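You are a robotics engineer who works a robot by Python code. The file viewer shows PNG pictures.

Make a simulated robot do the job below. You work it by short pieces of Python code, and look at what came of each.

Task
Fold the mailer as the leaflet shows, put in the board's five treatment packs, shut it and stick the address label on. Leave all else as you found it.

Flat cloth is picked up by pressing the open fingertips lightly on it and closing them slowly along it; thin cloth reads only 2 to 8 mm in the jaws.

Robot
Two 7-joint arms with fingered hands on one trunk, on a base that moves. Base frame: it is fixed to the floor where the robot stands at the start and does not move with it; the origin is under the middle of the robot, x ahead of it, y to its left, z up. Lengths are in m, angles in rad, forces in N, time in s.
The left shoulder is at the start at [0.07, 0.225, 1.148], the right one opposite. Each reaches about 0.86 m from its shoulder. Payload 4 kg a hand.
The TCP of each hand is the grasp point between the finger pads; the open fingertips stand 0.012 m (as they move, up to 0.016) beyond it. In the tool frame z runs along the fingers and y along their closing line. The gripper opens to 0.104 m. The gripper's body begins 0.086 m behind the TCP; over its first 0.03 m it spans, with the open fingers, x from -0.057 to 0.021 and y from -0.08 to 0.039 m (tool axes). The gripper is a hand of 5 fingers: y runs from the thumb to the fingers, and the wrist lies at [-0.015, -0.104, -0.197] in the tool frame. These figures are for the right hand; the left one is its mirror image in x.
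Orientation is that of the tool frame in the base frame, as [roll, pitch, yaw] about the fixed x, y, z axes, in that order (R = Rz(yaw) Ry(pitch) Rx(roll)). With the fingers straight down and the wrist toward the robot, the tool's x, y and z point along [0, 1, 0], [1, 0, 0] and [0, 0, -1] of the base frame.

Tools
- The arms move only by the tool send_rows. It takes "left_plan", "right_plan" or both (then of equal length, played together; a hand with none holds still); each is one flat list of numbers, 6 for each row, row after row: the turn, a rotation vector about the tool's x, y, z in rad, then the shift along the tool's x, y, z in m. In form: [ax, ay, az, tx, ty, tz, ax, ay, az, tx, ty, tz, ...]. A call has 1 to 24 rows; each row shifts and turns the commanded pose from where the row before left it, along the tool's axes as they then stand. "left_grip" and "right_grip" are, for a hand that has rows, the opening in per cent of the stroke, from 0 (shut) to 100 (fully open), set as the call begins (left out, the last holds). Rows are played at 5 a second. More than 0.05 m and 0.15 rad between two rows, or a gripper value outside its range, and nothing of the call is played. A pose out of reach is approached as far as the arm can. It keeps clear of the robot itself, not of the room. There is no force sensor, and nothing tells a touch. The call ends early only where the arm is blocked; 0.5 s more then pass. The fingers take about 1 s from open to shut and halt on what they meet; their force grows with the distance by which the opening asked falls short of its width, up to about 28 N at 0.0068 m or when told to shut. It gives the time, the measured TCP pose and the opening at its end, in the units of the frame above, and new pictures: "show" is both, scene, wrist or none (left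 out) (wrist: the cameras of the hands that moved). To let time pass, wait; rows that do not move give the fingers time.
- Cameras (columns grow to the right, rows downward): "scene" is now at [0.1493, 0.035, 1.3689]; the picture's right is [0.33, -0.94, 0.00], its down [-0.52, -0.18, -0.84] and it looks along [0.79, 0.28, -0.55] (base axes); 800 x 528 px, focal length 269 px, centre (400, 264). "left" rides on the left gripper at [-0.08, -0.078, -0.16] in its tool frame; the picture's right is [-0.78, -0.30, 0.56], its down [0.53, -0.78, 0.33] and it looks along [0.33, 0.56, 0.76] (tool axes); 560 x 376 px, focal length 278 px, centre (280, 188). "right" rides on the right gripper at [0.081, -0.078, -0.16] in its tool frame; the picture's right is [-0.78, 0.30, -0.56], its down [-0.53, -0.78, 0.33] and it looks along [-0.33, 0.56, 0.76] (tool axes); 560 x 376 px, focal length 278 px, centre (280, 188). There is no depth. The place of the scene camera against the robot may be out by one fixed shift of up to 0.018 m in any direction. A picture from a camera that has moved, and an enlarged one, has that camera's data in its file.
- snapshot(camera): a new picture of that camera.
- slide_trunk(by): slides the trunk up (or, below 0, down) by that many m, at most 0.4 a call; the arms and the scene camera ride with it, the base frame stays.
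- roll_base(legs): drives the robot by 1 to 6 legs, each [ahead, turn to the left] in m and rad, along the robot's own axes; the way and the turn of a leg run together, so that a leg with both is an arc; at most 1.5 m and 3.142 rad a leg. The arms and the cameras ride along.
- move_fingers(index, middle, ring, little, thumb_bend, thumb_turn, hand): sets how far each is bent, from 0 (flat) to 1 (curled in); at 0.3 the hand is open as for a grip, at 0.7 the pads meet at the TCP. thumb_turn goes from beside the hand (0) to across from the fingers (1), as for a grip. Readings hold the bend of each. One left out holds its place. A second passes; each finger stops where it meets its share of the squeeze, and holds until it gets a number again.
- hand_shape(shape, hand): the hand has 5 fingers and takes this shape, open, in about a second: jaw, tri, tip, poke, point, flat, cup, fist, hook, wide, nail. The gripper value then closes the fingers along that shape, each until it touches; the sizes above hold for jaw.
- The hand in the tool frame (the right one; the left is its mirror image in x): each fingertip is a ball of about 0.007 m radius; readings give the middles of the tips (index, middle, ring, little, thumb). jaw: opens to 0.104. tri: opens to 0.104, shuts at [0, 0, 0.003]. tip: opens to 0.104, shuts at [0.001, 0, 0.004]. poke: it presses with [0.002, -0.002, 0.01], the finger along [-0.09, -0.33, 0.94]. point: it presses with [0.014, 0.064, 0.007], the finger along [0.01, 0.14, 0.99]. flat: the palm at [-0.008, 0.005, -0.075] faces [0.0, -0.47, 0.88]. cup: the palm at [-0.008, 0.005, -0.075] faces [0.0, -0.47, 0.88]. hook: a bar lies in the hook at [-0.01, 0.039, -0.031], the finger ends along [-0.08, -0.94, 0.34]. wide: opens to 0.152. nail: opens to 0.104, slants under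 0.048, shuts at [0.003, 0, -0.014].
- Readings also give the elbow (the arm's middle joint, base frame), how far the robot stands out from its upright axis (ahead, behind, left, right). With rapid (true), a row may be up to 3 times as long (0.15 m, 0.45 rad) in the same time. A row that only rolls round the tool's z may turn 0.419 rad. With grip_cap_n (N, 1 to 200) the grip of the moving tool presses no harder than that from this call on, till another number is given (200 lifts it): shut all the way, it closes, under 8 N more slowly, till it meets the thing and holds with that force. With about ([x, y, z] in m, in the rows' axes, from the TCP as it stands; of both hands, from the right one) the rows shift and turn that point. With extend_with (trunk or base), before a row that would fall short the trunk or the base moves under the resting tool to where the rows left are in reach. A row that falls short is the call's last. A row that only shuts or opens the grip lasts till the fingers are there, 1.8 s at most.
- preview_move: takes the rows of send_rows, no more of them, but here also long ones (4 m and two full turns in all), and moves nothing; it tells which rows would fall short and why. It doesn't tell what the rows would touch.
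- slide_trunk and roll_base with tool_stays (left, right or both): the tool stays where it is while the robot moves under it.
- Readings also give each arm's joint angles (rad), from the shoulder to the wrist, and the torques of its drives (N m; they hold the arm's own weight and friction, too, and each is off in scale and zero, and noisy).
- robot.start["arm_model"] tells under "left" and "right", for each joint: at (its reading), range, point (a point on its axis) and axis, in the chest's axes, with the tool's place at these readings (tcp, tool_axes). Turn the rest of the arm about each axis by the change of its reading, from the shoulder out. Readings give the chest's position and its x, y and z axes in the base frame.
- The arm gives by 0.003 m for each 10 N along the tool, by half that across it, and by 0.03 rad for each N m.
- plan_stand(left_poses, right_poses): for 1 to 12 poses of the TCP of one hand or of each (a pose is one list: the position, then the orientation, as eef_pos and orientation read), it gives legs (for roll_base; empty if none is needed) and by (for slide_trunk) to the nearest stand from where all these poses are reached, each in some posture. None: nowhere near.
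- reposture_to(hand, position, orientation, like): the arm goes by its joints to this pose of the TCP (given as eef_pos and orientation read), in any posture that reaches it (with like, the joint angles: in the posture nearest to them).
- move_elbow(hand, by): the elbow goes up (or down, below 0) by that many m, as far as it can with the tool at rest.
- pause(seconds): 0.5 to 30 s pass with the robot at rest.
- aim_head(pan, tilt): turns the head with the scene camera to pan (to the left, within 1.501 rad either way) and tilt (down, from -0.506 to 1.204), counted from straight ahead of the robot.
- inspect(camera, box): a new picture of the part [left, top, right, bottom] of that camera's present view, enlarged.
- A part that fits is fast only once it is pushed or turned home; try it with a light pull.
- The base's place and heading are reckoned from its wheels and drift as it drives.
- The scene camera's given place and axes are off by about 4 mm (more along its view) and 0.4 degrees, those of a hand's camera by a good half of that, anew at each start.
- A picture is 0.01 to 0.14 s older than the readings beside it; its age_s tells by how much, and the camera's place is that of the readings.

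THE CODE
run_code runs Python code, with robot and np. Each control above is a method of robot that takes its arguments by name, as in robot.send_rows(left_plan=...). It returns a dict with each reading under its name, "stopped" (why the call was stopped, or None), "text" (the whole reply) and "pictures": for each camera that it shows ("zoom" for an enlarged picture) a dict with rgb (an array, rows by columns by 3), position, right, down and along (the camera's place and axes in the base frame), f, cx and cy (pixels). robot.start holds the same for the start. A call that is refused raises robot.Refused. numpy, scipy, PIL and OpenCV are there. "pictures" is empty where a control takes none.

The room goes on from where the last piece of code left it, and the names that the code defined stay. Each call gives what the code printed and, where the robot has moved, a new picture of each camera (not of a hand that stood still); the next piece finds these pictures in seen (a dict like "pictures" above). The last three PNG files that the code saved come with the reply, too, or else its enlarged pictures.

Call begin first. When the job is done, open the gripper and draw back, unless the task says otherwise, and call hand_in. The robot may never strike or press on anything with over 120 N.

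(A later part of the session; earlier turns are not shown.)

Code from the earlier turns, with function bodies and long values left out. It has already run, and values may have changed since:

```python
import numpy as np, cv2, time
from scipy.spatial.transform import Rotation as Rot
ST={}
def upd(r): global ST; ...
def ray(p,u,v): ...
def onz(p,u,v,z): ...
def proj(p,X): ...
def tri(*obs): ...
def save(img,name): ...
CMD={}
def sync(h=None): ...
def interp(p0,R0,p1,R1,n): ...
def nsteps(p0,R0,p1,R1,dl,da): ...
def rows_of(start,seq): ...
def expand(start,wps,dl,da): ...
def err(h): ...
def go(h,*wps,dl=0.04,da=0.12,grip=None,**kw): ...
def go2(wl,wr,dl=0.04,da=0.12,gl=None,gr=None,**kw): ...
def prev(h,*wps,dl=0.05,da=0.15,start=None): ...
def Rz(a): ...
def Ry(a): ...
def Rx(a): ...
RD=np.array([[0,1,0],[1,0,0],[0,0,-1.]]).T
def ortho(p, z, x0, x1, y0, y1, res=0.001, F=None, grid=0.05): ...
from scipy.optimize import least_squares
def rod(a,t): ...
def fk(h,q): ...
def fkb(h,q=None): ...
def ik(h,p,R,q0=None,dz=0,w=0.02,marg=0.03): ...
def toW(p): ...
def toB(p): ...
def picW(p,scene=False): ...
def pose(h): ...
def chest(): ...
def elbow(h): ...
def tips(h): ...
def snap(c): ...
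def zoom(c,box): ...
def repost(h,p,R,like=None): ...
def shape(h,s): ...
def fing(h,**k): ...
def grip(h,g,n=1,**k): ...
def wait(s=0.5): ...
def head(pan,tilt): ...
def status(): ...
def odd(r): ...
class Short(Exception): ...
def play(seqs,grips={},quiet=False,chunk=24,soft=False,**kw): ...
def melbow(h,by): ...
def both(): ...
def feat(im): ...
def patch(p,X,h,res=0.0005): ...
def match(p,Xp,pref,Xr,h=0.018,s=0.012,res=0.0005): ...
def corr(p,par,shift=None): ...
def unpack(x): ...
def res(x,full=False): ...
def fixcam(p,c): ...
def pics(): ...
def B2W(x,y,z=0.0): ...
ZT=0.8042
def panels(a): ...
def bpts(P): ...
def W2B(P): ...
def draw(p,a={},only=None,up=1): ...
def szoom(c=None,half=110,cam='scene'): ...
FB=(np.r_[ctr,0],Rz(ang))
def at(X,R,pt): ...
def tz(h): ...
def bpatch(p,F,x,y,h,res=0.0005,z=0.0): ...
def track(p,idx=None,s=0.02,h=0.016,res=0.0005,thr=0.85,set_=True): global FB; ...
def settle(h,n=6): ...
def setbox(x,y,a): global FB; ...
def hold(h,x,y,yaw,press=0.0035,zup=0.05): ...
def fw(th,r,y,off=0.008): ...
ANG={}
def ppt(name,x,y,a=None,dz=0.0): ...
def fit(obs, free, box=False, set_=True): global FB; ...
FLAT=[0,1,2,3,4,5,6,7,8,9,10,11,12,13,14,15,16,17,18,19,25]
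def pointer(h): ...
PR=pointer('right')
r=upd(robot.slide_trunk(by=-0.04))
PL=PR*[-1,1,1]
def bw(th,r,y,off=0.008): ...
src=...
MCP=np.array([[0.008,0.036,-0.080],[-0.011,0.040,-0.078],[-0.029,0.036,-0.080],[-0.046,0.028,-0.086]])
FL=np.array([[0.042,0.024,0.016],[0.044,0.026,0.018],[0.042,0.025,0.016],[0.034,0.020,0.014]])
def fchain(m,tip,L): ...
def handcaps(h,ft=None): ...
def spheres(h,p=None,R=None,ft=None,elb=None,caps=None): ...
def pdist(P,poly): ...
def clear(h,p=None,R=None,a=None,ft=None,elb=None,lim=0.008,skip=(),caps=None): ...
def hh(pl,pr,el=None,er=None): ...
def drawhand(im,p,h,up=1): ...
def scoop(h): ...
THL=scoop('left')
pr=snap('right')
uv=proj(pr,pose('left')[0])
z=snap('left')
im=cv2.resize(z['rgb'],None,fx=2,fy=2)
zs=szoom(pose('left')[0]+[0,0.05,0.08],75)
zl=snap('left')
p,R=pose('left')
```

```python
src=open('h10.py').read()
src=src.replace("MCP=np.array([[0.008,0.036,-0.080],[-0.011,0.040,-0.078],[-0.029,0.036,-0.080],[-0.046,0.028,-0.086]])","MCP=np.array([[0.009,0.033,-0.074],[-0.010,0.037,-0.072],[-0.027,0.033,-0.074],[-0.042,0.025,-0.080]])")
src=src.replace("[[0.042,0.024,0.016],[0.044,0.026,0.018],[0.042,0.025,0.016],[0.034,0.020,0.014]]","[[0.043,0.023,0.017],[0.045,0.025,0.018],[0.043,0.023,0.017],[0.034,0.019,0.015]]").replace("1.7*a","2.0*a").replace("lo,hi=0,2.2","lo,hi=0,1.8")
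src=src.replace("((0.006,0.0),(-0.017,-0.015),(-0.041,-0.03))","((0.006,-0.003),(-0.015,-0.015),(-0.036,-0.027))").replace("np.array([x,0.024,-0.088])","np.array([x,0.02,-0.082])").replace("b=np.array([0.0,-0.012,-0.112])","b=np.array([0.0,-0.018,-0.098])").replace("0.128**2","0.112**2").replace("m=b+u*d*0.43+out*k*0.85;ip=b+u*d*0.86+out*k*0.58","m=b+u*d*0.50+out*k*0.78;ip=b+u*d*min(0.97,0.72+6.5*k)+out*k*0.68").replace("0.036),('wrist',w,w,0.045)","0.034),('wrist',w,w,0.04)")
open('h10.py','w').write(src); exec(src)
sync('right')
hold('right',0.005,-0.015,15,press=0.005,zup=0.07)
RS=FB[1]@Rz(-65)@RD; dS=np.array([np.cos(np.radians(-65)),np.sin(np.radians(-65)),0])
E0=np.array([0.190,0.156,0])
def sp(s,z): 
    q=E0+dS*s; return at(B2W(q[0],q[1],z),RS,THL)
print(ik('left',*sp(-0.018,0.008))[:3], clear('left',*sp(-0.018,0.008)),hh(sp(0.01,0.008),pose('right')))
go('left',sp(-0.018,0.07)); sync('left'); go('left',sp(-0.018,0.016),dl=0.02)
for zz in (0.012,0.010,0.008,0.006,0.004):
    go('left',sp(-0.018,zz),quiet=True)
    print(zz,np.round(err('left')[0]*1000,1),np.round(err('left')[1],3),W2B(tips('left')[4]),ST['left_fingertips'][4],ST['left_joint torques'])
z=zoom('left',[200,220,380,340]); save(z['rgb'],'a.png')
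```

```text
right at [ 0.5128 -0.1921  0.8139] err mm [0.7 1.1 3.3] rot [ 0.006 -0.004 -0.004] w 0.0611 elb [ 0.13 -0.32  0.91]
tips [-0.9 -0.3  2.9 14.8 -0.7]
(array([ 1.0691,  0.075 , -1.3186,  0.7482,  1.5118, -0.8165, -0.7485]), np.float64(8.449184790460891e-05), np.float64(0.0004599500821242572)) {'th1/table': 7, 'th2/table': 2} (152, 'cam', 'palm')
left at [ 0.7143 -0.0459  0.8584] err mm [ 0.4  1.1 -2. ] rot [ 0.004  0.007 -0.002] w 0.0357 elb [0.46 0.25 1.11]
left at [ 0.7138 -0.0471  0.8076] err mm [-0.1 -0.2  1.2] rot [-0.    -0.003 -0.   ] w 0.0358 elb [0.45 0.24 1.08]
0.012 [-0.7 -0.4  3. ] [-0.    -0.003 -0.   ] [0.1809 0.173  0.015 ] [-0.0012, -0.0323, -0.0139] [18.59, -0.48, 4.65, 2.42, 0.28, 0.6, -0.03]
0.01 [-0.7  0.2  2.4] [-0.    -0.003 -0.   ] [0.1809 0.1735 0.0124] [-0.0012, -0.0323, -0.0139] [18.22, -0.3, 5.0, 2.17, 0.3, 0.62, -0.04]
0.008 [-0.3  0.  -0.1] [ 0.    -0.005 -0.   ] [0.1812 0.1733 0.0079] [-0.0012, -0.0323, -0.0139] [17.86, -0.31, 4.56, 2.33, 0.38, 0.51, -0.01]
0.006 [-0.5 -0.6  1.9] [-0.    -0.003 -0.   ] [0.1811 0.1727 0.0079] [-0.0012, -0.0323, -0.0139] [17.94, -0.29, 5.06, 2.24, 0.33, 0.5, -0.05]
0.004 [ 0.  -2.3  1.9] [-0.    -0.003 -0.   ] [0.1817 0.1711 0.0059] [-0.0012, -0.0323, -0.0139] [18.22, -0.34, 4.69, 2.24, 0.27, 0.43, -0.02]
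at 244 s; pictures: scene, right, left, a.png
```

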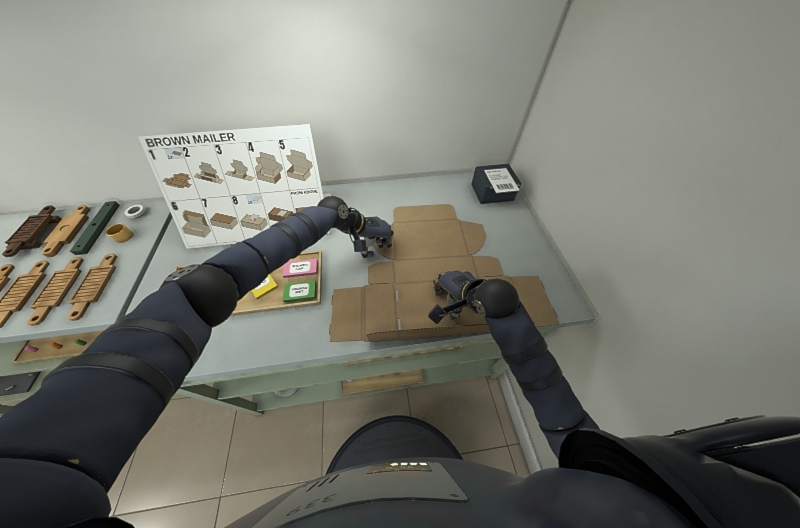

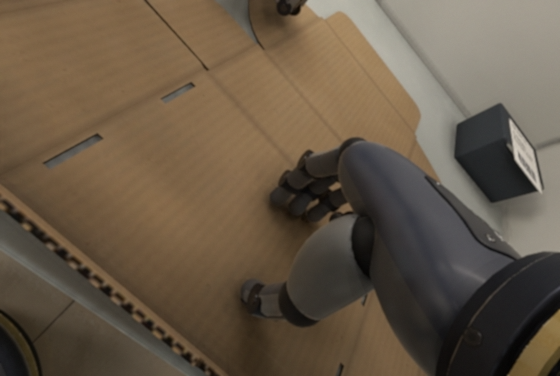

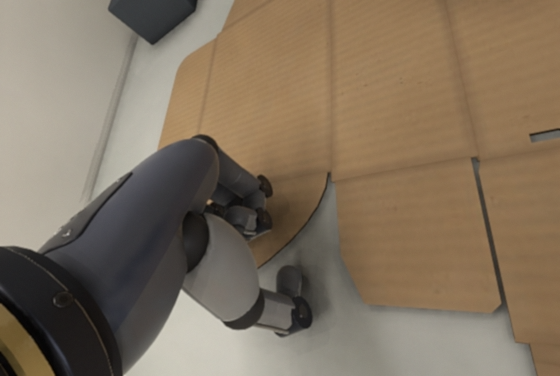

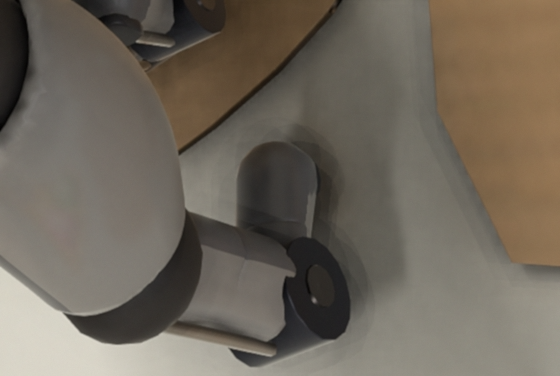

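```python
for zz in (0.002,0.0005):
    go('left',sp(-0.018,zz),quiet=True)
    print(zz,np.round(err('left')[0]*1000,1),np.round(err('left')[1],3),W2B(tips('left')[4]),ST['left_fingertips'][4],ST['left_joint torques'])
go('left',sp(0.004,0.0005),dl=0.003)
print(W2B(tips('left')[4]),ST['left_fingertips'][4],ST['left_joint torques'])
z=zoom('left',[200,200,380,320]); save(z['rgb'],'a.png')
```

```text
0.002 [-0.1 -1.8  1.9] [ 0.    -0.005 -0.   ] [0.1815 0.1716 0.0039] [-0.0012, -0.0323, -0.0139] [17.42, -0.14, 4.65, 1.97, 0.18, 0.58, -0.11]
0.0005 [-0.3 -1.7  3.3] [ 0.    -0.005 -0.   ] [0.1817 0.1704 0.0037] [-0.0014, -0.031, -0.0138] [15.75, -0.77, 3.69, 2.22, 0.03, 0.51, -0.08]
left at [ 0.7224 -0.0663  0.7948] err mm [0.6 1.2 3.9] rot [-0.002 -0.004  0.002] w 0.036 elb [0.45 0.2  1.08]
[0.1914 0.1544 0.0049] [-0.0012, -0.0321, -0.0144] [17.18, -1.98, 3.62, 2.82, 0.54, 0.69, -0.16]
at 247 s; pictures: scene, left, a.png
```

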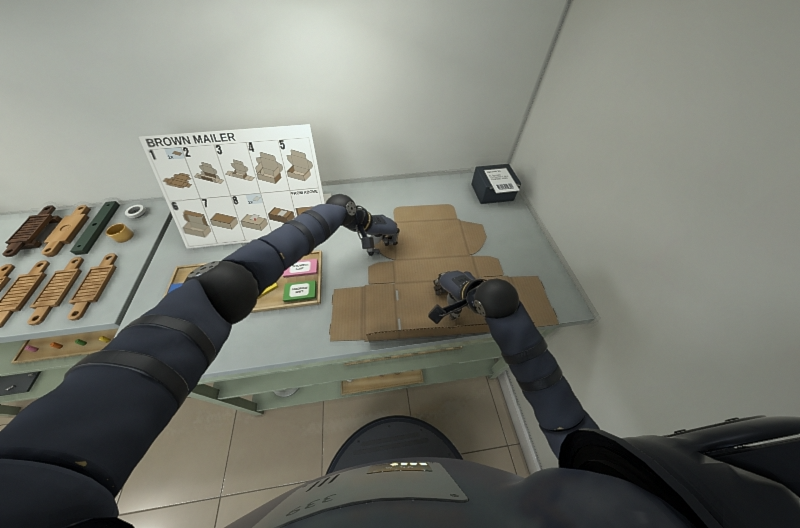

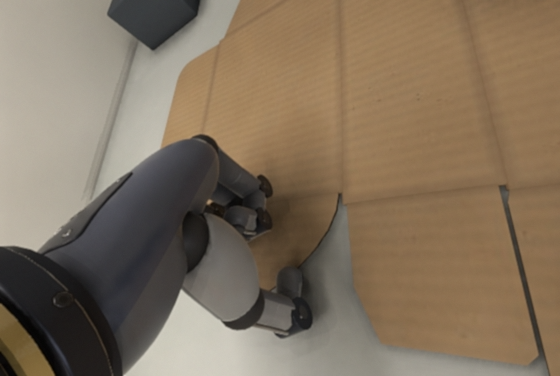

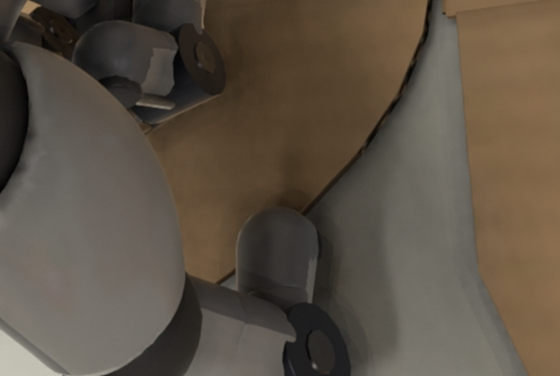

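```python
z=szoom(B2W(0.1,0,0),150); track(z,idx=FLAT); print(W2B(tips('left')[4]))
z=szoom(tips('left')[4],45); save(z['rgb'],'a.png')
z=zoom('right',[200,0,340,94]); save(z['rgb'],'b.png')
```

```text
box [ 0.5082 -0.1776 -4.053 ] n 17 inl 16 med 0.49
[0.191  0.1547 0.0049]
at 247 s; pictures: a.png, b.png
```

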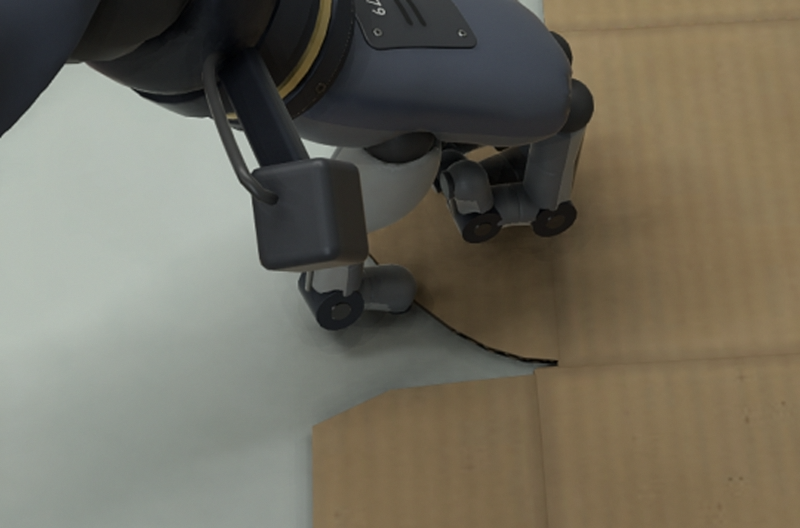

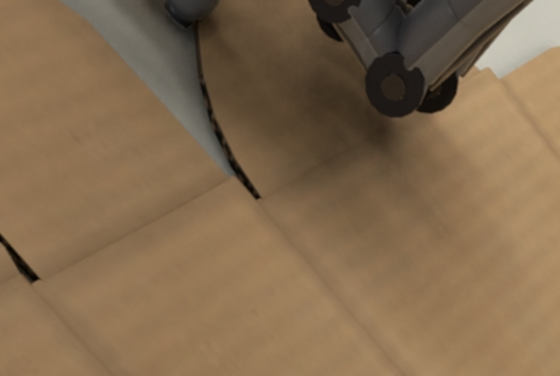

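```python
go('left',sp(0.005,0.004),sp(0.006,0.010),sp(0.007,0.02),dl=0.003)
print(W2B(tips('left')[4]),ST['left_fingertips'][4],ST['left_joint torques'])
z=szoom(tips('left')[4],45); save(z['rgb'],'a.png')
z=zoom('left',[200,200,380,320]); save(z['rgb'],'b.png')
```

```text
left at [ 0.7227 -0.0715  0.8126] err mm [-0.6 -0.9  2.2] rot [-0.004 -0.006 -0.001] w 0.0355 elb [0.45 0.21 1.09]
[0.1917 0.1496 0.0226] [-0.0012, -0.0321, -0.0144] [18.47, -0.4, 4.14, 2.7, 0.29, 0.55, 0.01]
at 249 s; pictures: scene, left, a.png, b.png
```

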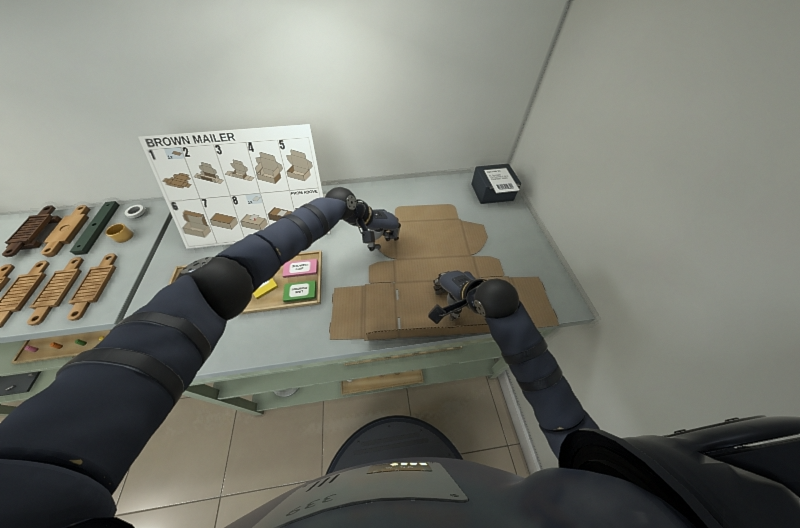

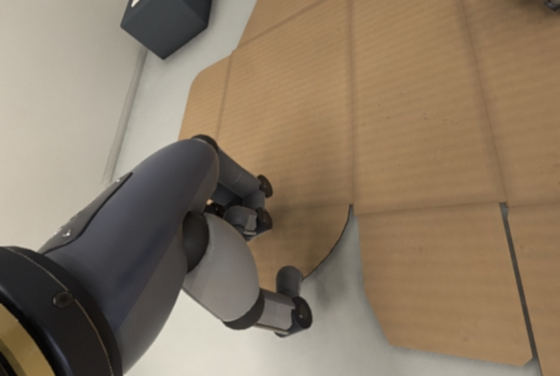

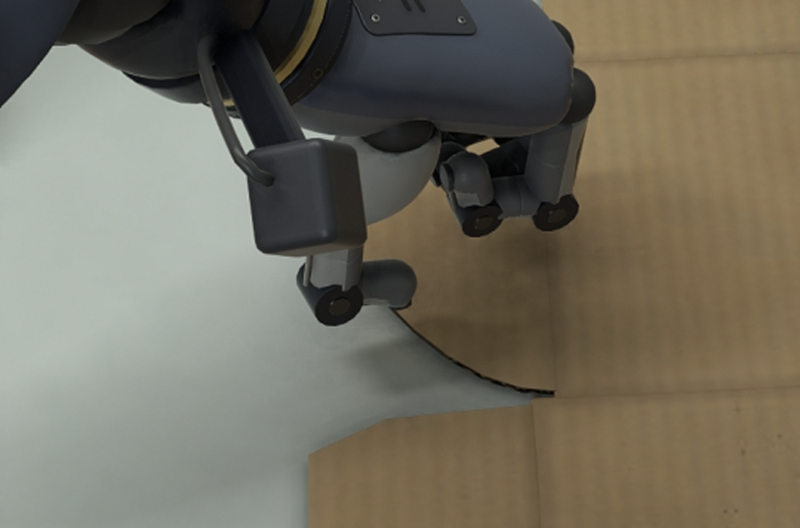

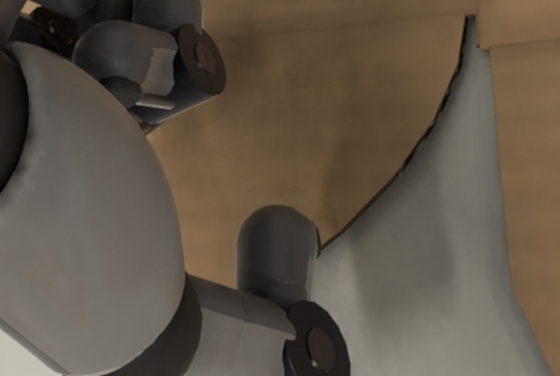

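```python
go('left',sp(-0.03,0.025),dl=0.01)
p,R=CMD['right']; go('right',(p+[0,0,0.03],None),(p+[0,0,0.11],None),dl=0.02); sync('right')
RB=FB[1]@RD
go('right',(B2W(-0.083,-0.02,0.12),RB),grip=45)
go('right',(B2W(-0.083,-0.02,0.045),RB),dl=0.025)
grip('right',0,n=6); print(ST['right_gripper_width'],W2B(tips('right')))
p,R=CMD['right']
go('right',(p+[0.003,0,0.055],None),dl=0.008)
z=szoom(B2W(0.08,0,0),150); save(draw(z,ANG,up=1.5),'a.png')
```

```text
left at [ 0.7093 -0.0352  0.8176] err mm [-0.7  0.8  2.2] rot [-0.005 -0.008 -0.001] w 0.0355 elb [0.45 0.26 1.09]
right at [ 0.5115 -0.1926  0.9219] err mm [-0.6  0.5  1.3] rot [ 0.004  0.007 -0.003] w 0.0608 elb [ 0.2  -0.33  0.92]
NOTE {'right hand out of reach, approached as far as the arm can': 'row 2 (row 2: joint 4 at its end (1 is at the shoulder); short by 0.011 m and 0.035 rad)'}
right wanted [ 0.424  -0.1917  0.9242] is [ 0.4645 -0.1918  0.9229] elbow [ 0.1573 -0.3199  0.9127] [-0.045, 0.29, -0.206, 2.51, 0.115, -1.765, 0.328]
Traceback (most recent call last):
  File "code50", line 4, in <module>
    go('right',(B2W(-0.083,-0.02,0.12),RB),grip=45)
    ~~^^^^^^^^^^^^^^^^^^^^^^^^^^^^^^^^^^^^^^^^^^^^^
Short
at 253 s; pictures: scene, right, left
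```

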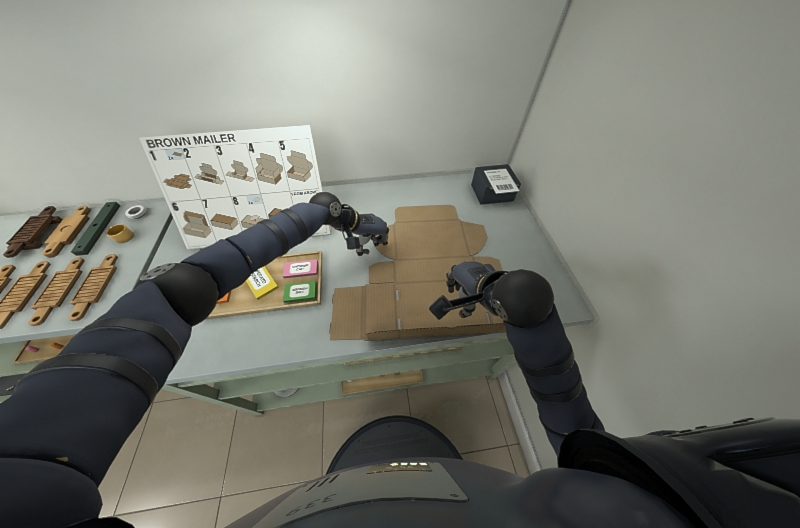

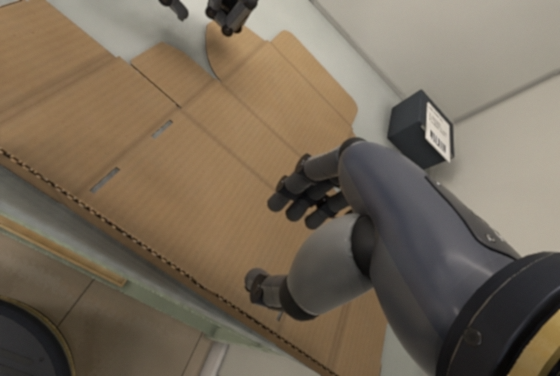

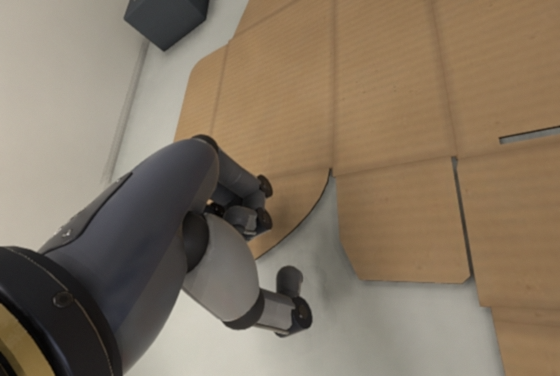

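```python
go2([(CMD['left'][0]+[0,0,0.03],None)],[(CMD['right'][0]+[0.02,0,0.0],None)])
r=upd(robot.roll_base(legs=[[0,-0.3]],tool_stays='both')); print(odd(r),ST['robot x, y, heading'])
r=upd(robot.slide_trunk(by=0.05,tool_stays='both')); print(odd(r))
wait(); sync(); status(); print(chest())
p=head(0.1,1.0)
z=szoom(B2W(0.08,0,0),150); track(z,idx=FLAT); save(draw(z,ANG,up=1.5),'a.png')
RB=FB[1]@RD
print(ik('right',B2W(-0.083,-0.02,0.12),RB)[:3]); print(ik('left',*sp(0,0.008))[:3])
```

```text
left at [ 0.7088 -0.037   0.8461] err mm [-1.2 -1.   0.7] rot [-0.004 -0.006 -0.   ] w 0.0355 elb [0.45 0.26 1.1 ]
right at [ 0.4841 -0.1929  0.9197] err mm [-0.4 -1.1 -3.2] rot [-0.004  0.002 -0.   ] w 0.0468 elb [ 0.17 -0.32  0.91]
{} [0.3503, 0.2155, 0.241]
{}
left [ 0.7101 -0.0335  0.8465] elbow [0.4973 0.2958 1.1442] q [1.033, 0.651, -1.424, 1.272, 1.466, -0.649, -0.414] bend [1.0, 0.93, 0.95, 0.96, 0.38, 1.0]
right [ 0.4841 -0.1929  0.92  ] elbow [ 0.1335 -0.2951  0.9541] q [0.147, 0.157, -0.515, 2.147, 0.082, -1.562, 0.241] bend [0.52, 0.52, 0.52, 0.52, 0.51, 1.0]
(array([ 0.0827, -0.0021,  1.2784]), array([[ 0.955 ,  0.2966,  0.0002],
       [-0.2966,  0.955 , -0.    ],
       [-0.0002, -0.0001,  1.    ]]))
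box [ 0.5052 -0.1802 -4.6306] n 16 inl 16 med 0.35
(array([-0.0401,  0.1903, -0.5434,  2.3523, -0.084 , -1.6119,  0.3511]), np.float64(5.793536875143505e-06), np.float64(4.0940534214993325e-05))
(array([ 0.9847,  0.471 , -1.41  ,  1.0157,  1.5179, -0.6135, -0.5462]), np.float64(1.4396952985284774e-05), np.float64(8.114610857069063e-05))
at 260 s; pictures: scene, right, left, a.png
```

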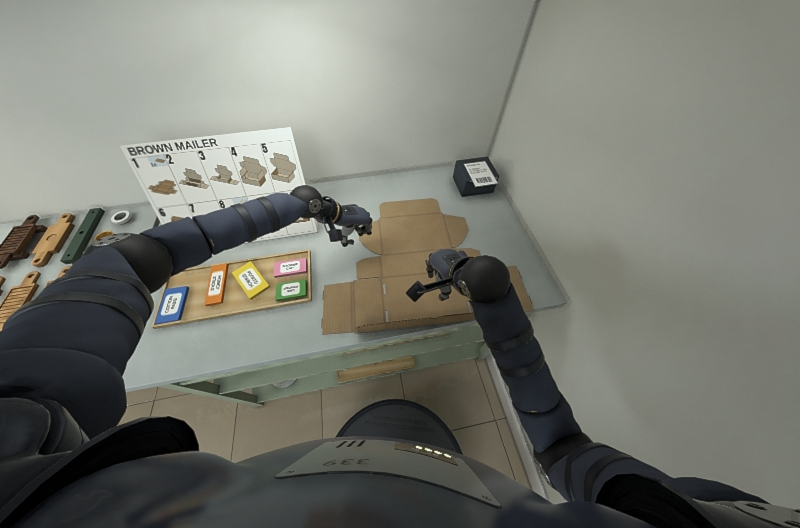

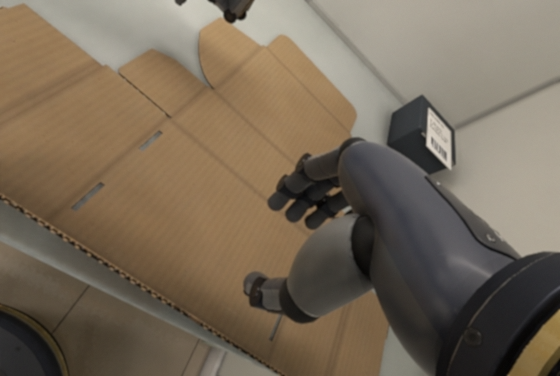

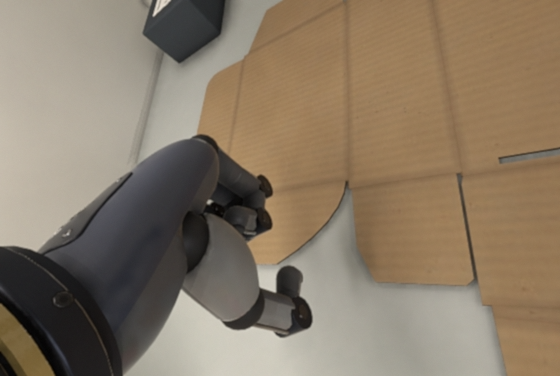

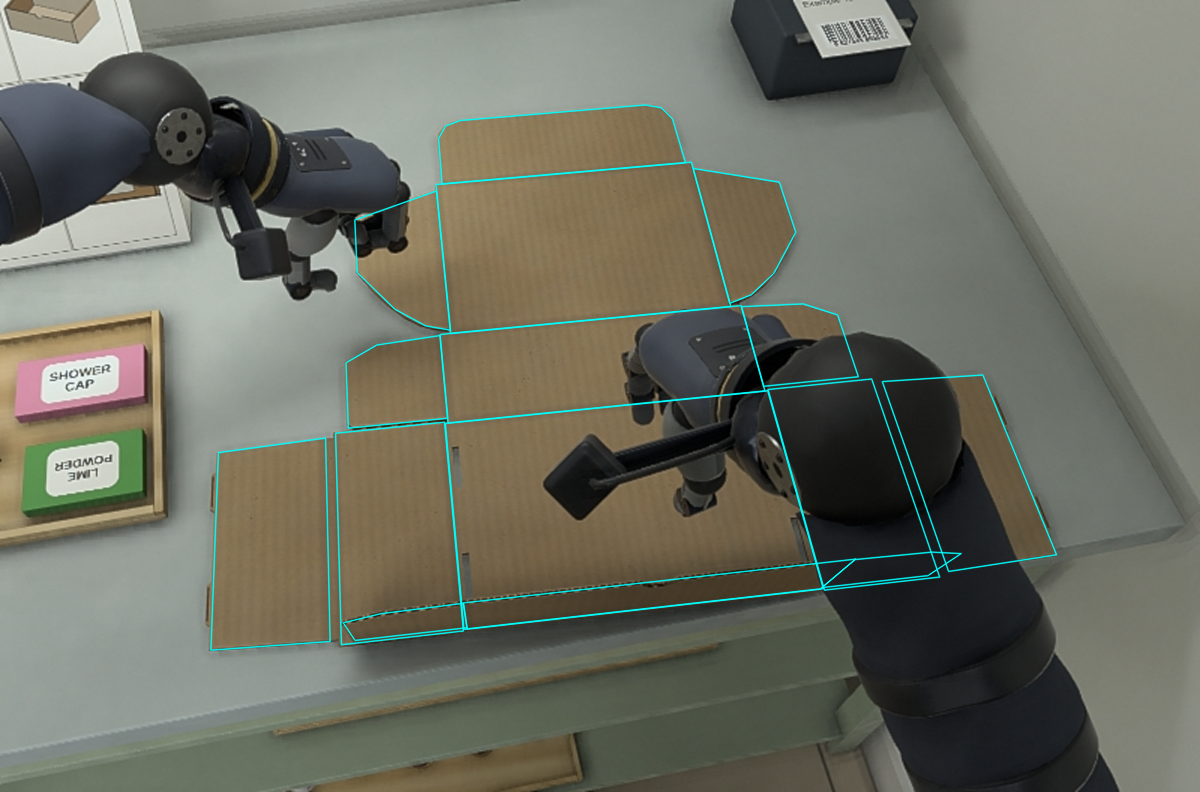

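```python
RB=FB[1]@RD
go('right',(B2W(-0.081,0.005,0.115),RB))
go('right',(B2W(-0.081,0.005,0.045),RB),dl=0.025)
grip('right',0,n=6); print(ST['right_gripper_width'],W2B(tips('right')))
p,R=CMD['right']; PG=p.copy()
go('right',(p+[0.002,0,0.05],None),dl=0.008)
z=szoom(B2W(0.08,0,0),150); save(draw(z,ANG,up=1.5),'a.png')
z=snap('left'); save(draw(z,ANG,up=2),'b.png')
```

```text
right at [ 0.4251 -0.1669  0.9207] err mm [0.2 1.9 1.5] rot [ 0.002 -0.002 -0.003] w 0.0473 elb [ 0.09 -0.31  0.96]
right at [ 0.425  -0.1678  0.8489] err mm [ 0.1  0.9 -0.3] rot [ 0.001  0.003 -0.001] w 0.0473 elb [ 0.06 -0.32  0.96]
right at [ 0.4257 -0.1676  0.8504] err mm [0.9 1.1 1.2] rot [0.003 0.    0.003] w 0.0004 elb [ 0.06 -0.32  0.96]
0.0004 [[-0.0755  0.0124  0.0412]
 [-0.0749 -0.0049  0.0455]
 [-0.0748 -0.0215  0.0471]
 [-0.0755 -0.0361  0.058 ]
 [-0.0872  0.0066  0.0447]]
right at [ 0.4269 -0.168   0.8989] err mm [-0.   0.7 -0.3] rot [0.001 0.002 0.003] w 0.0003 elb [ 0.08 -0.31  0.96]
at 268 s; pictures: scene, right, a.png, b.png
```

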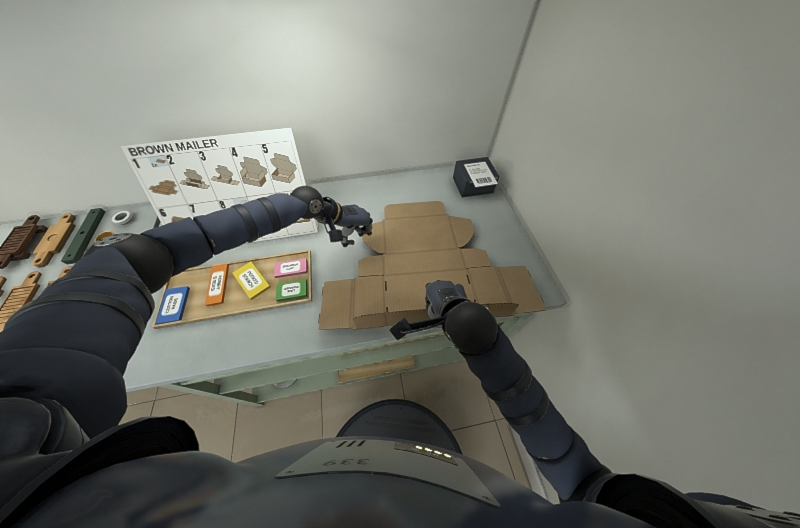

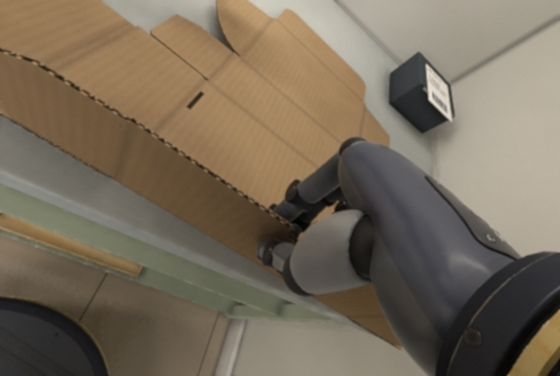

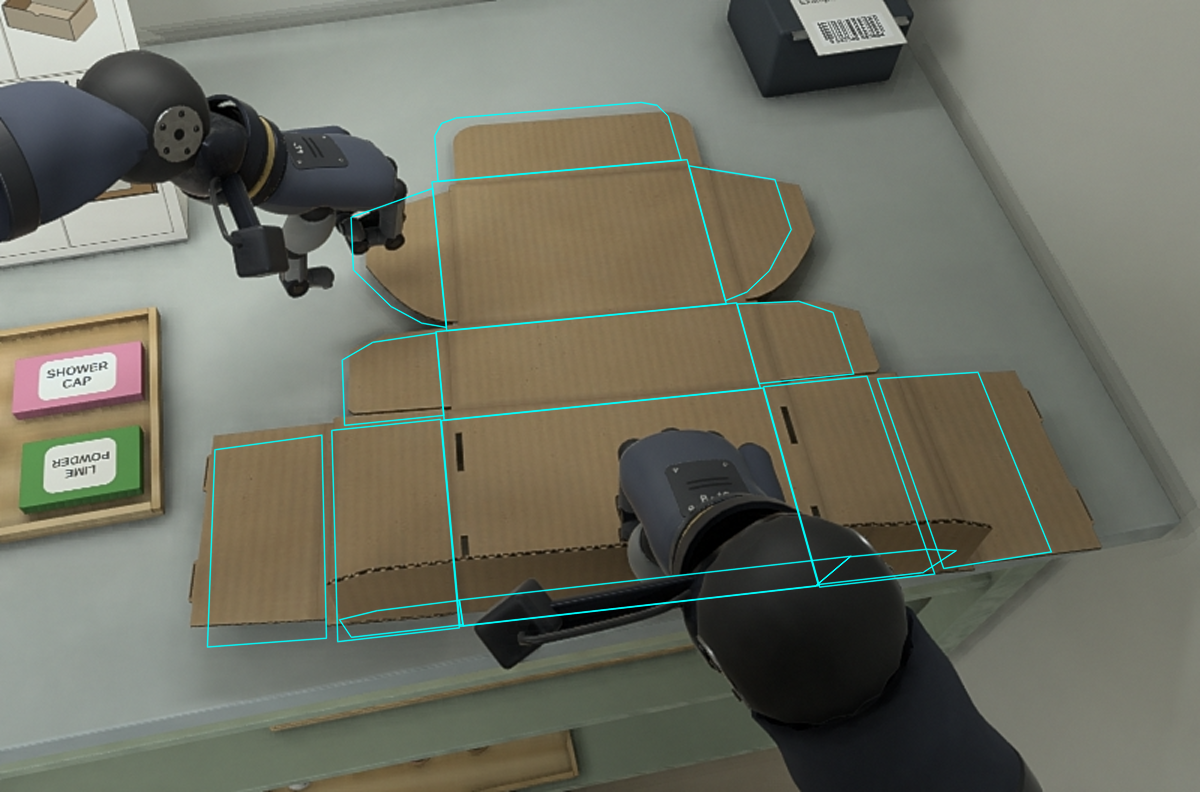

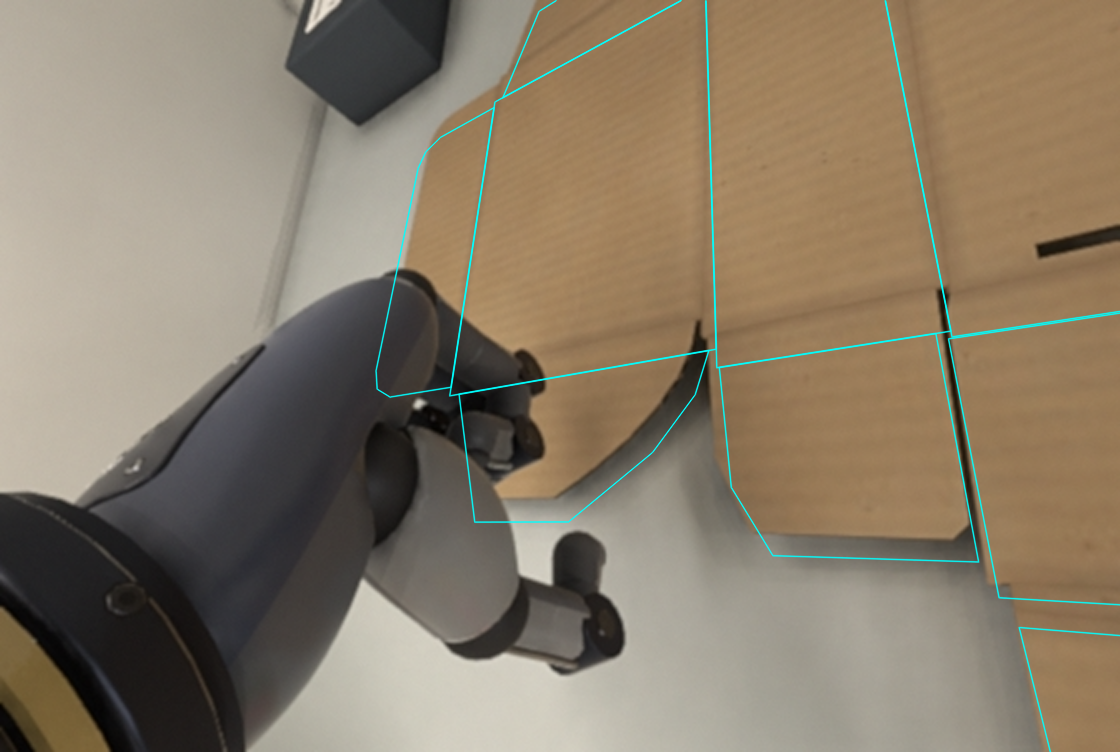

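```python
zs=szoom(B2W(0.08,0,0),150); zl=snap('left'); zr=snap('right')
obs=[(zs,(216,173),(367/1.5,265/1.5)),(zs,(-70,274),(191/1.5,625/1.5)),(zs,(70,274),(214/1.5,436/1.5)),(zs,(70,-274),(1016/1.5,371/1.5)),(zs,(-70,-274),(1101/1.5,549/1.5)),(zs,(269,-173),(799/1.5,184/1.5)),(zs,(40,110),(459/1.5,452/1.5)),(zs,(40,-110),(789/1.5,425/1.5)),(zs,(134,-184),(860/1.5,311/1.5)),
 (zl,(216,173),(556/2,497/2)),(zl,(134,184),(753/2,533/2)),(zl,(77,114),(943/2,290/2)),(zl,(153,106),(698/2,321/2)),(zr,(40,110),(195,100)),(zr,(77,114),(208,79))]
def T6(q,xy): return bpts(Rot.from_rotvec(q[3:]).apply([xy[0]/1000,xy[1]/1000,0])+q[:3])
r=least_squares(lambda q:np.concatenate([(proj(p,T6(q,xy))-uv)/p['f']*500 for p,xy,uv in obs]),np.zeros(6))
print(r.x[:3],np.degrees(r.x[3:]),r.fun.round(1))
for xy in [(190,156),(178,146),(160,124),(134,184),(147,161),(216,173),(269,173),(369,80)]: print(xy,W2B(T6(r.x,xy)))
Q6=r.x
```

```text
[-0.0068  0.0025  0.0358] [-2.4367  5.4084 -3.0538] [-1.  -1.6 -2.2 -2.3 -0.8 -3.3 -2.  -2.3 -4.6  0.1  0.3 -2.5 -3.2 -2.4 -3.6 -1.9 -1.7 -2.5  1.8 -1.8 -0.2  0.4  1.6  2.4  2.7 -3.1  2.   0.2  2.5  2.3]
(190, 156) [0.1901 0.1476 0.0111]
(178, 146) [0.1777 0.1383 0.0127]
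(160, 124) [0.1587 0.1174 0.0154]
(134, 184) [0.1359 0.1787 0.0151]
(147, 161) [0.1476 0.155  0.0149]
(216, 173) [0.2168 0.1632 0.0079]
(269, 173) [0.2695 0.1602 0.003 ]
(369, 80) [ 0.3642  0.0619 -0.0021]
at 268 s; pictures: 304_zoom.png
```

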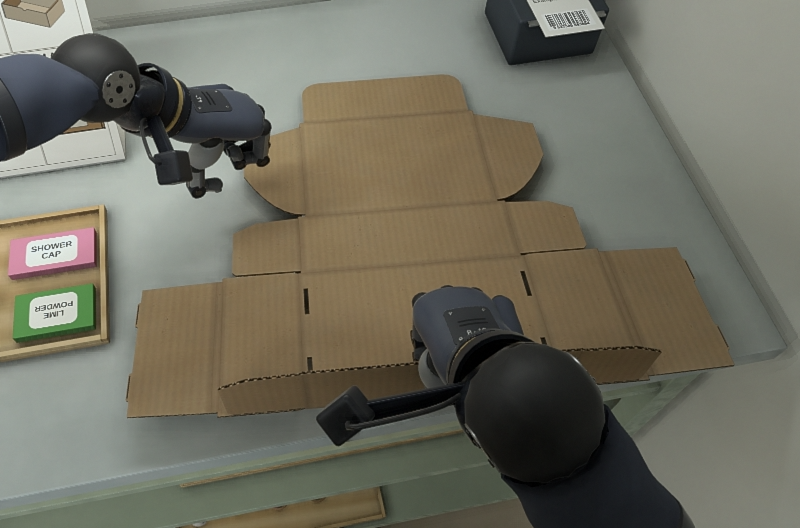

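```python
go('left',(CMD['left'][0]+[-0.01,0.04,0.0],None))
fing('left',index=1,middle=1,ring=1,little=1); settle('left'); print(ST['left_fingertips'])
p,R=CMD['right']
go('right',(p+[0.01,0,0.04],Rz(2)@Rx(3)@Ry(4)@R),dl=0.008)
zs=szoom(B2W(0.08,0,0),150); zl=snap('left'); save(cv2.resize(zs['rgb'],None,fx=1.5,fy=1.5),'a.png'); save(cv2.resize(zl['rgb'],None,fx=2,fy=2),'b.png')
```

```text
left at [0.7005 0.0051 0.8467] err mm [ 0.4 -1.4  0.2] rot [0. 0. 0.] w 0.0355 elb [0.48 0.33 1.15]
[[-0.0057, -0.0055, -0.0575], [0.0095, -0.0069, -0.0581], [0.0251, -0.01, -0.0618], [0.0358, -0.0089, -0.067], [-0.0012, -0.0321, -0.0144]]
right at [ 0.4376 -0.1682  0.9391] err mm [ 0.7  0.5 -0.1] rot [-0.005 -0.     0.003] w 0.0005 elb [ 0.13 -0.32  0.96]
at 272 s; pictures: scene, right, left, a.png, b.png
```

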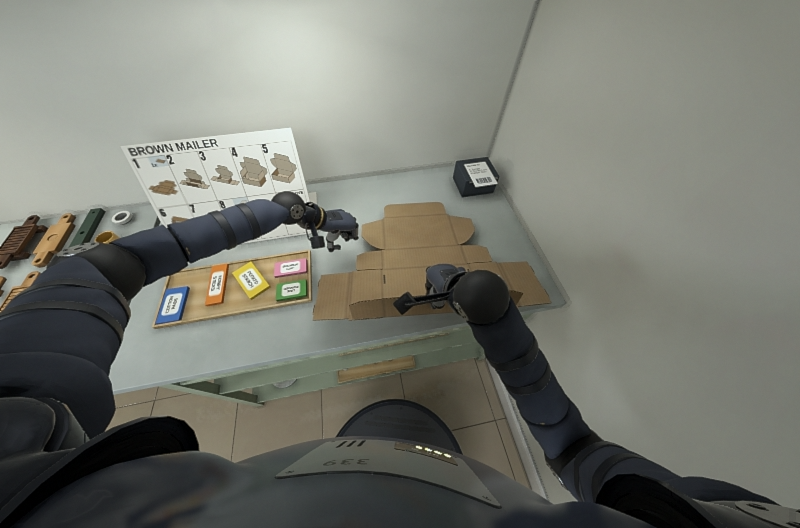

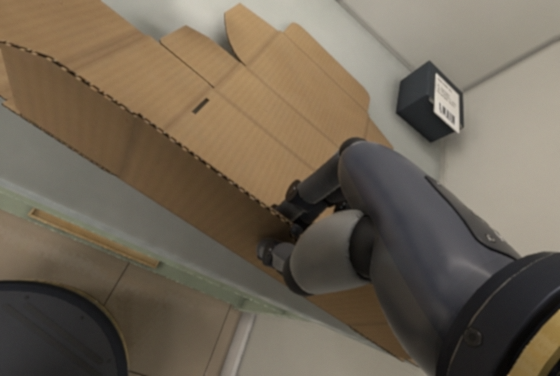

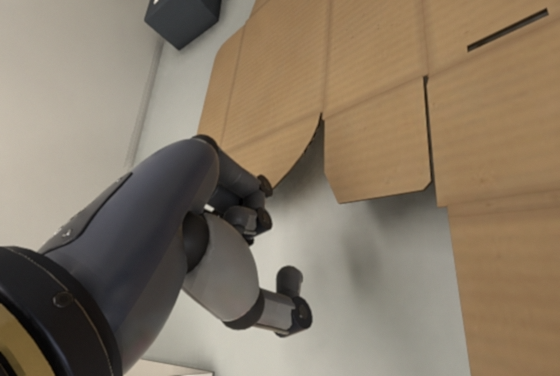

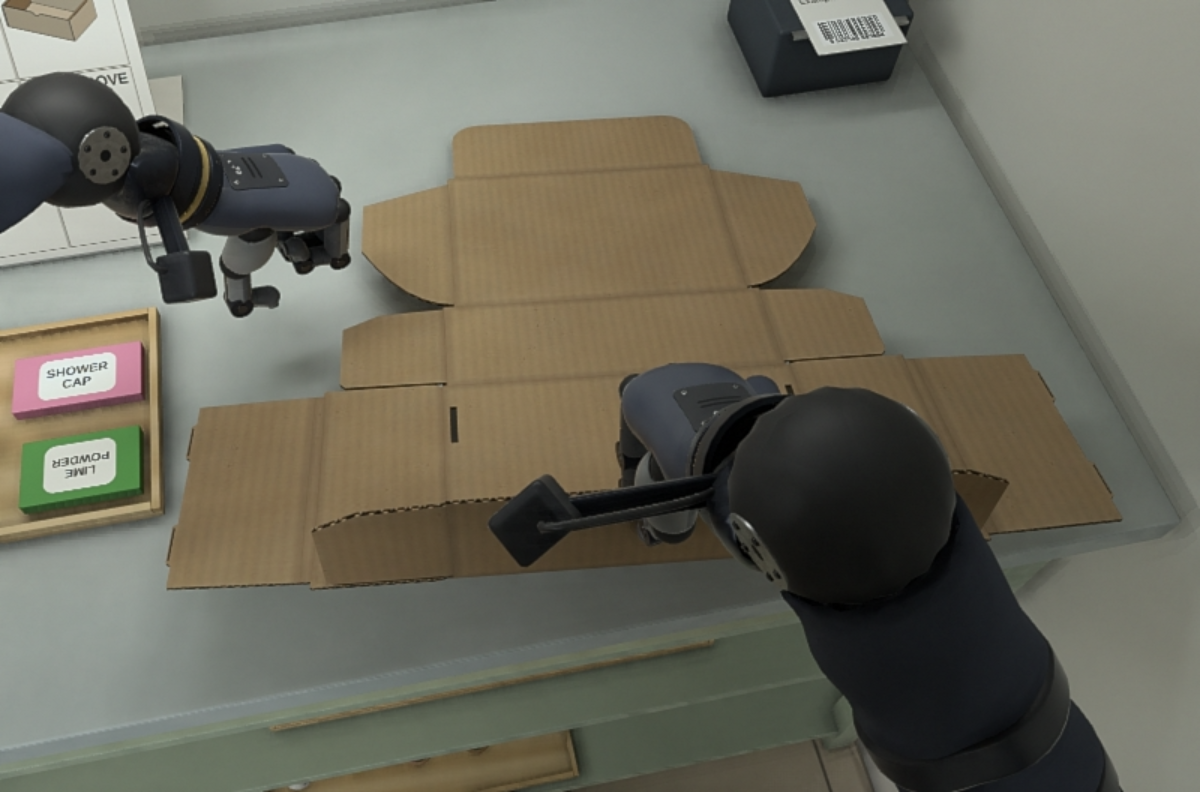

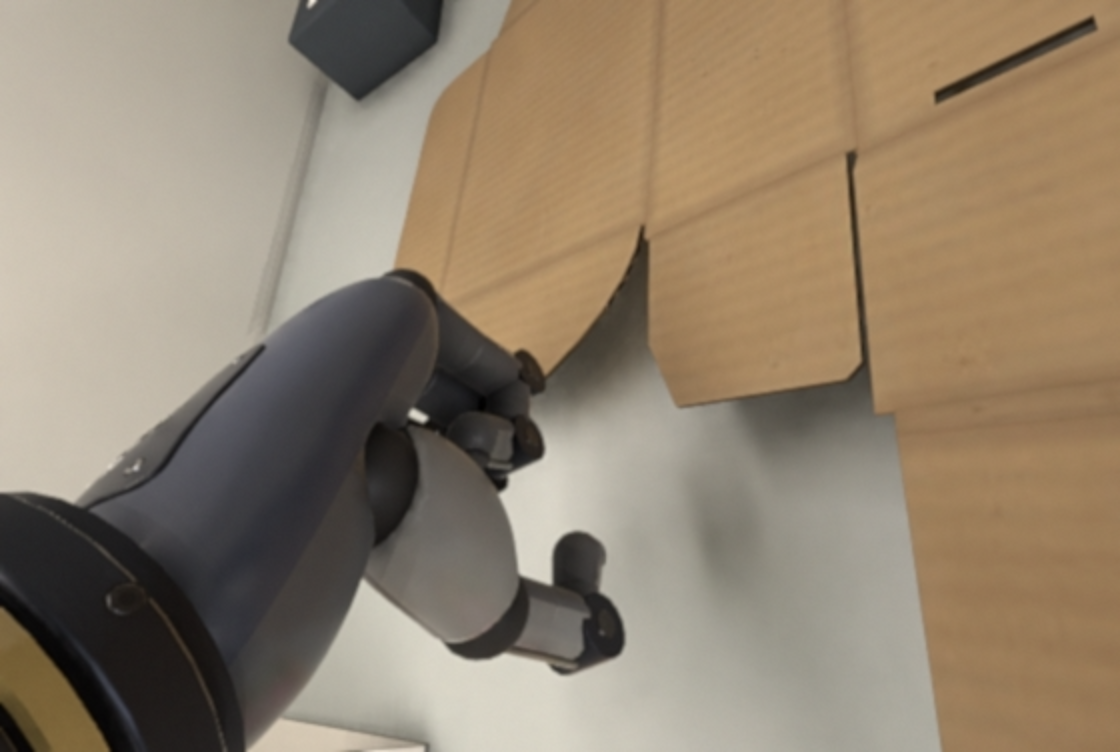

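```python
obs=[(zs,(216,173),(363/1.5,252/1.5)),(zs,(269,173),(364/1.5,207/1.5)),(zs,(-70,274),(167/1.5,588/1.5)),(zs,(70,274),(201/1.5,409/1.5)),(zs,(70,-274),(1025/1.5,354/1.5)),(zs,(-70,-274),(1121/1.5,520/1.5)),(zs,(269,-173),(800/1.5,182/1.5)),(zs,(40,110),(454/1.5,425/1.5)),(zs,(134,-184),(864/1.5,297/1.5)),(zs,(134,184),(344/1.5,331/1.5)),
 (zl,(134,184),(679/2,406/2)),(zl,(77,114),(851/2,153/2)),(zl,(153,106),(642/2,227/2)),(zl,(40,110),(1015/2,60/2)),(zl,(76,193),(875/2,413/2))]
r=least_squares(lambda q:np.concatenate([(proj(p,T6(q,xy))-uv)/p['f']*500 for p,xy,uv in obs]),np.zeros(6))
print(r.x[:3],np.degrees(r.x[3:]),r.fun.round(1))
for xy in [(190,156),(178,146),(160,124),(134,184),(147,161),(216,173),(269,173),(369,80),(-75,0)]: print(xy,W2B(T6(r.x,xy)))
Q6=r.x
```

```text
[-0.0033  0.0045  0.072 ] [-0.9159 12.6069 -3.1524] [-1.2 -0.1 -0.3  1.1 -3.6 -2.9 -1.9 -3.5 -1.9 -3.  -2.6 -1.5 -0.9  0.  -3.7 -2.9 -2.  -1.9 -2.2 -2.1  0.9 -0.6  1.7 -4.   4.4 -6.3 -2.5  5.6  1.5 -1.2]
(190, 156) [0.1901 0.1495 0.0272]
(178, 146) [0.1778 0.1402 0.0301]
(160, 124) [0.1591 0.1193 0.0345]
(134, 184) [0.137  0.1806 0.0388]
(147, 161) [0.1484 0.1569 0.0365]
(216, 173) [0.2163 0.165  0.0212]
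(269, 173) [0.2679 0.1621 0.0097]
(369, 80) [ 0.3605  0.0636 -0.0101]
(-75, 0) [-0.0764  0.0087  0.0883]
at 272 s; pictures: none, as the robot has not moved
```

```python
THL=np.array(ST['left_fingertips'][4])
RS0=Rz(-55)@Ry(-18)@RD; RS=FB[1]@RS0
dS=np.array([np.cos(np.radians(-55)),np.sin(np.radians(-55)),0]);E0=np.array([0.178,0.140,0])
go('left',sp(-0.05,0.06)); sync('left')
print(clear('left',*sp(-0.045,0.014)),ik('left',*sp(0.008,0.014))[:3])
go('left',sp(-0.05,0.0145),sp(-0.02,0.0145),sp(0.009,0.0145),dl=0.012)
print(W2B(tips('left')[4]))
z=szoom(tips('left')[4],55); save(z['rgb'],'a.png')
```

```text
left at [ 0.6878 -0.0424  0.8599] err mm [ 0.4 -0.9 -0.5] rot [ 0.     0.    -0.004] w 0.0355 elb [0.46 0.35 1.12]
{'th1/table': 6} (array([ 0.8654,  0.5711, -1.3752,  1.2084,  1.2996, -0.2319, -0.2548]), np.float64(3.8494235786495324e-05), np.float64(0.0003861407172345742))
left at [ 0.7178 -0.0936  0.8172] err mm [ 0.6 -1.1  2.3] rot [-0.    -0.     0.003] w 0.0355 elb [0.48 0.28 1.1 ]
[0.1838 0.1315 0.0168]
at 275 s; pictures: scene, left, a.png
```

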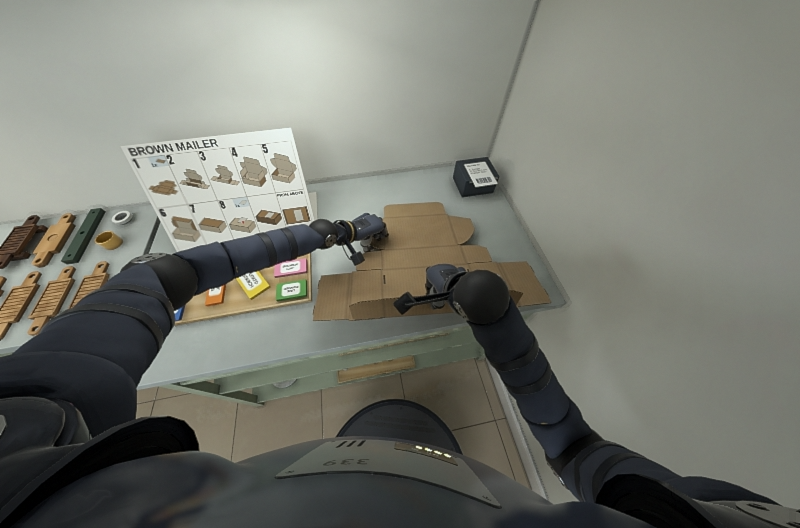

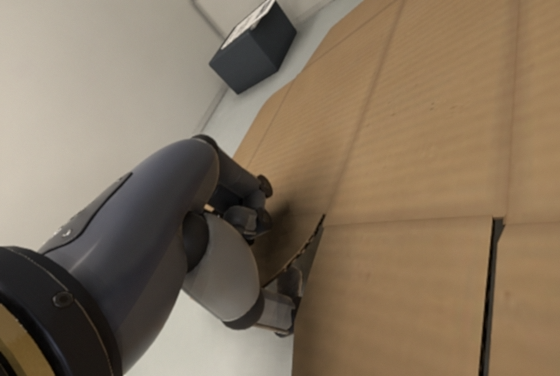

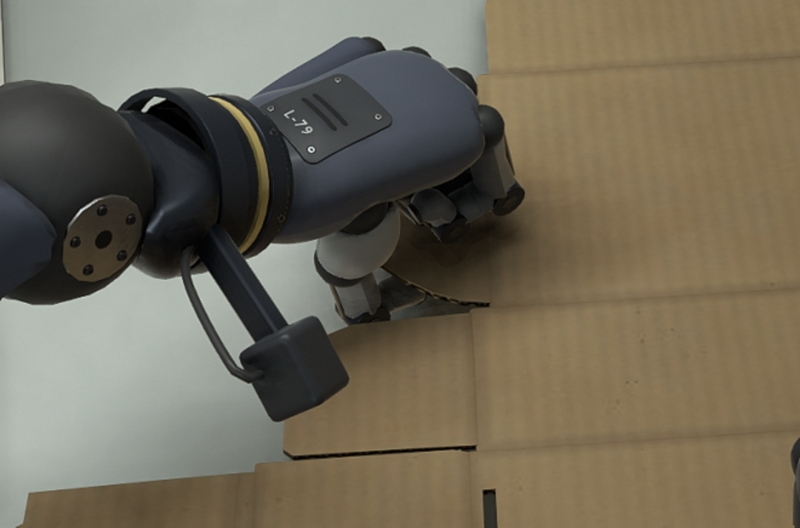

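```python
go('left',sp(0.016,0.016),dl=0.005)
p,R=CMD['right']
go('right',(p+[-0.008,0,-0.045],Rx(-3)@Ry(-4)@R),dl=0.008)
z=szoom(tips('left')[4],55); save(z['rgb'],'a.png')
```

```text
left at [ 0.7191 -0.098   0.817 ] err mm [-1.6  0.5  0.6] rot [-0.001 -0.003 -0.   ] w 0.0355 elb [0.48 0.27 1.11]
right at [ 0.43   -0.1681  0.896 ] err mm [1.1 0.6 1.8] rot [ 0.006 -0.    -0.003] w 0.0002 elb [ 0.09 -0.32  0.96]
at 278 s; pictures: scene, right, left, a.png
```

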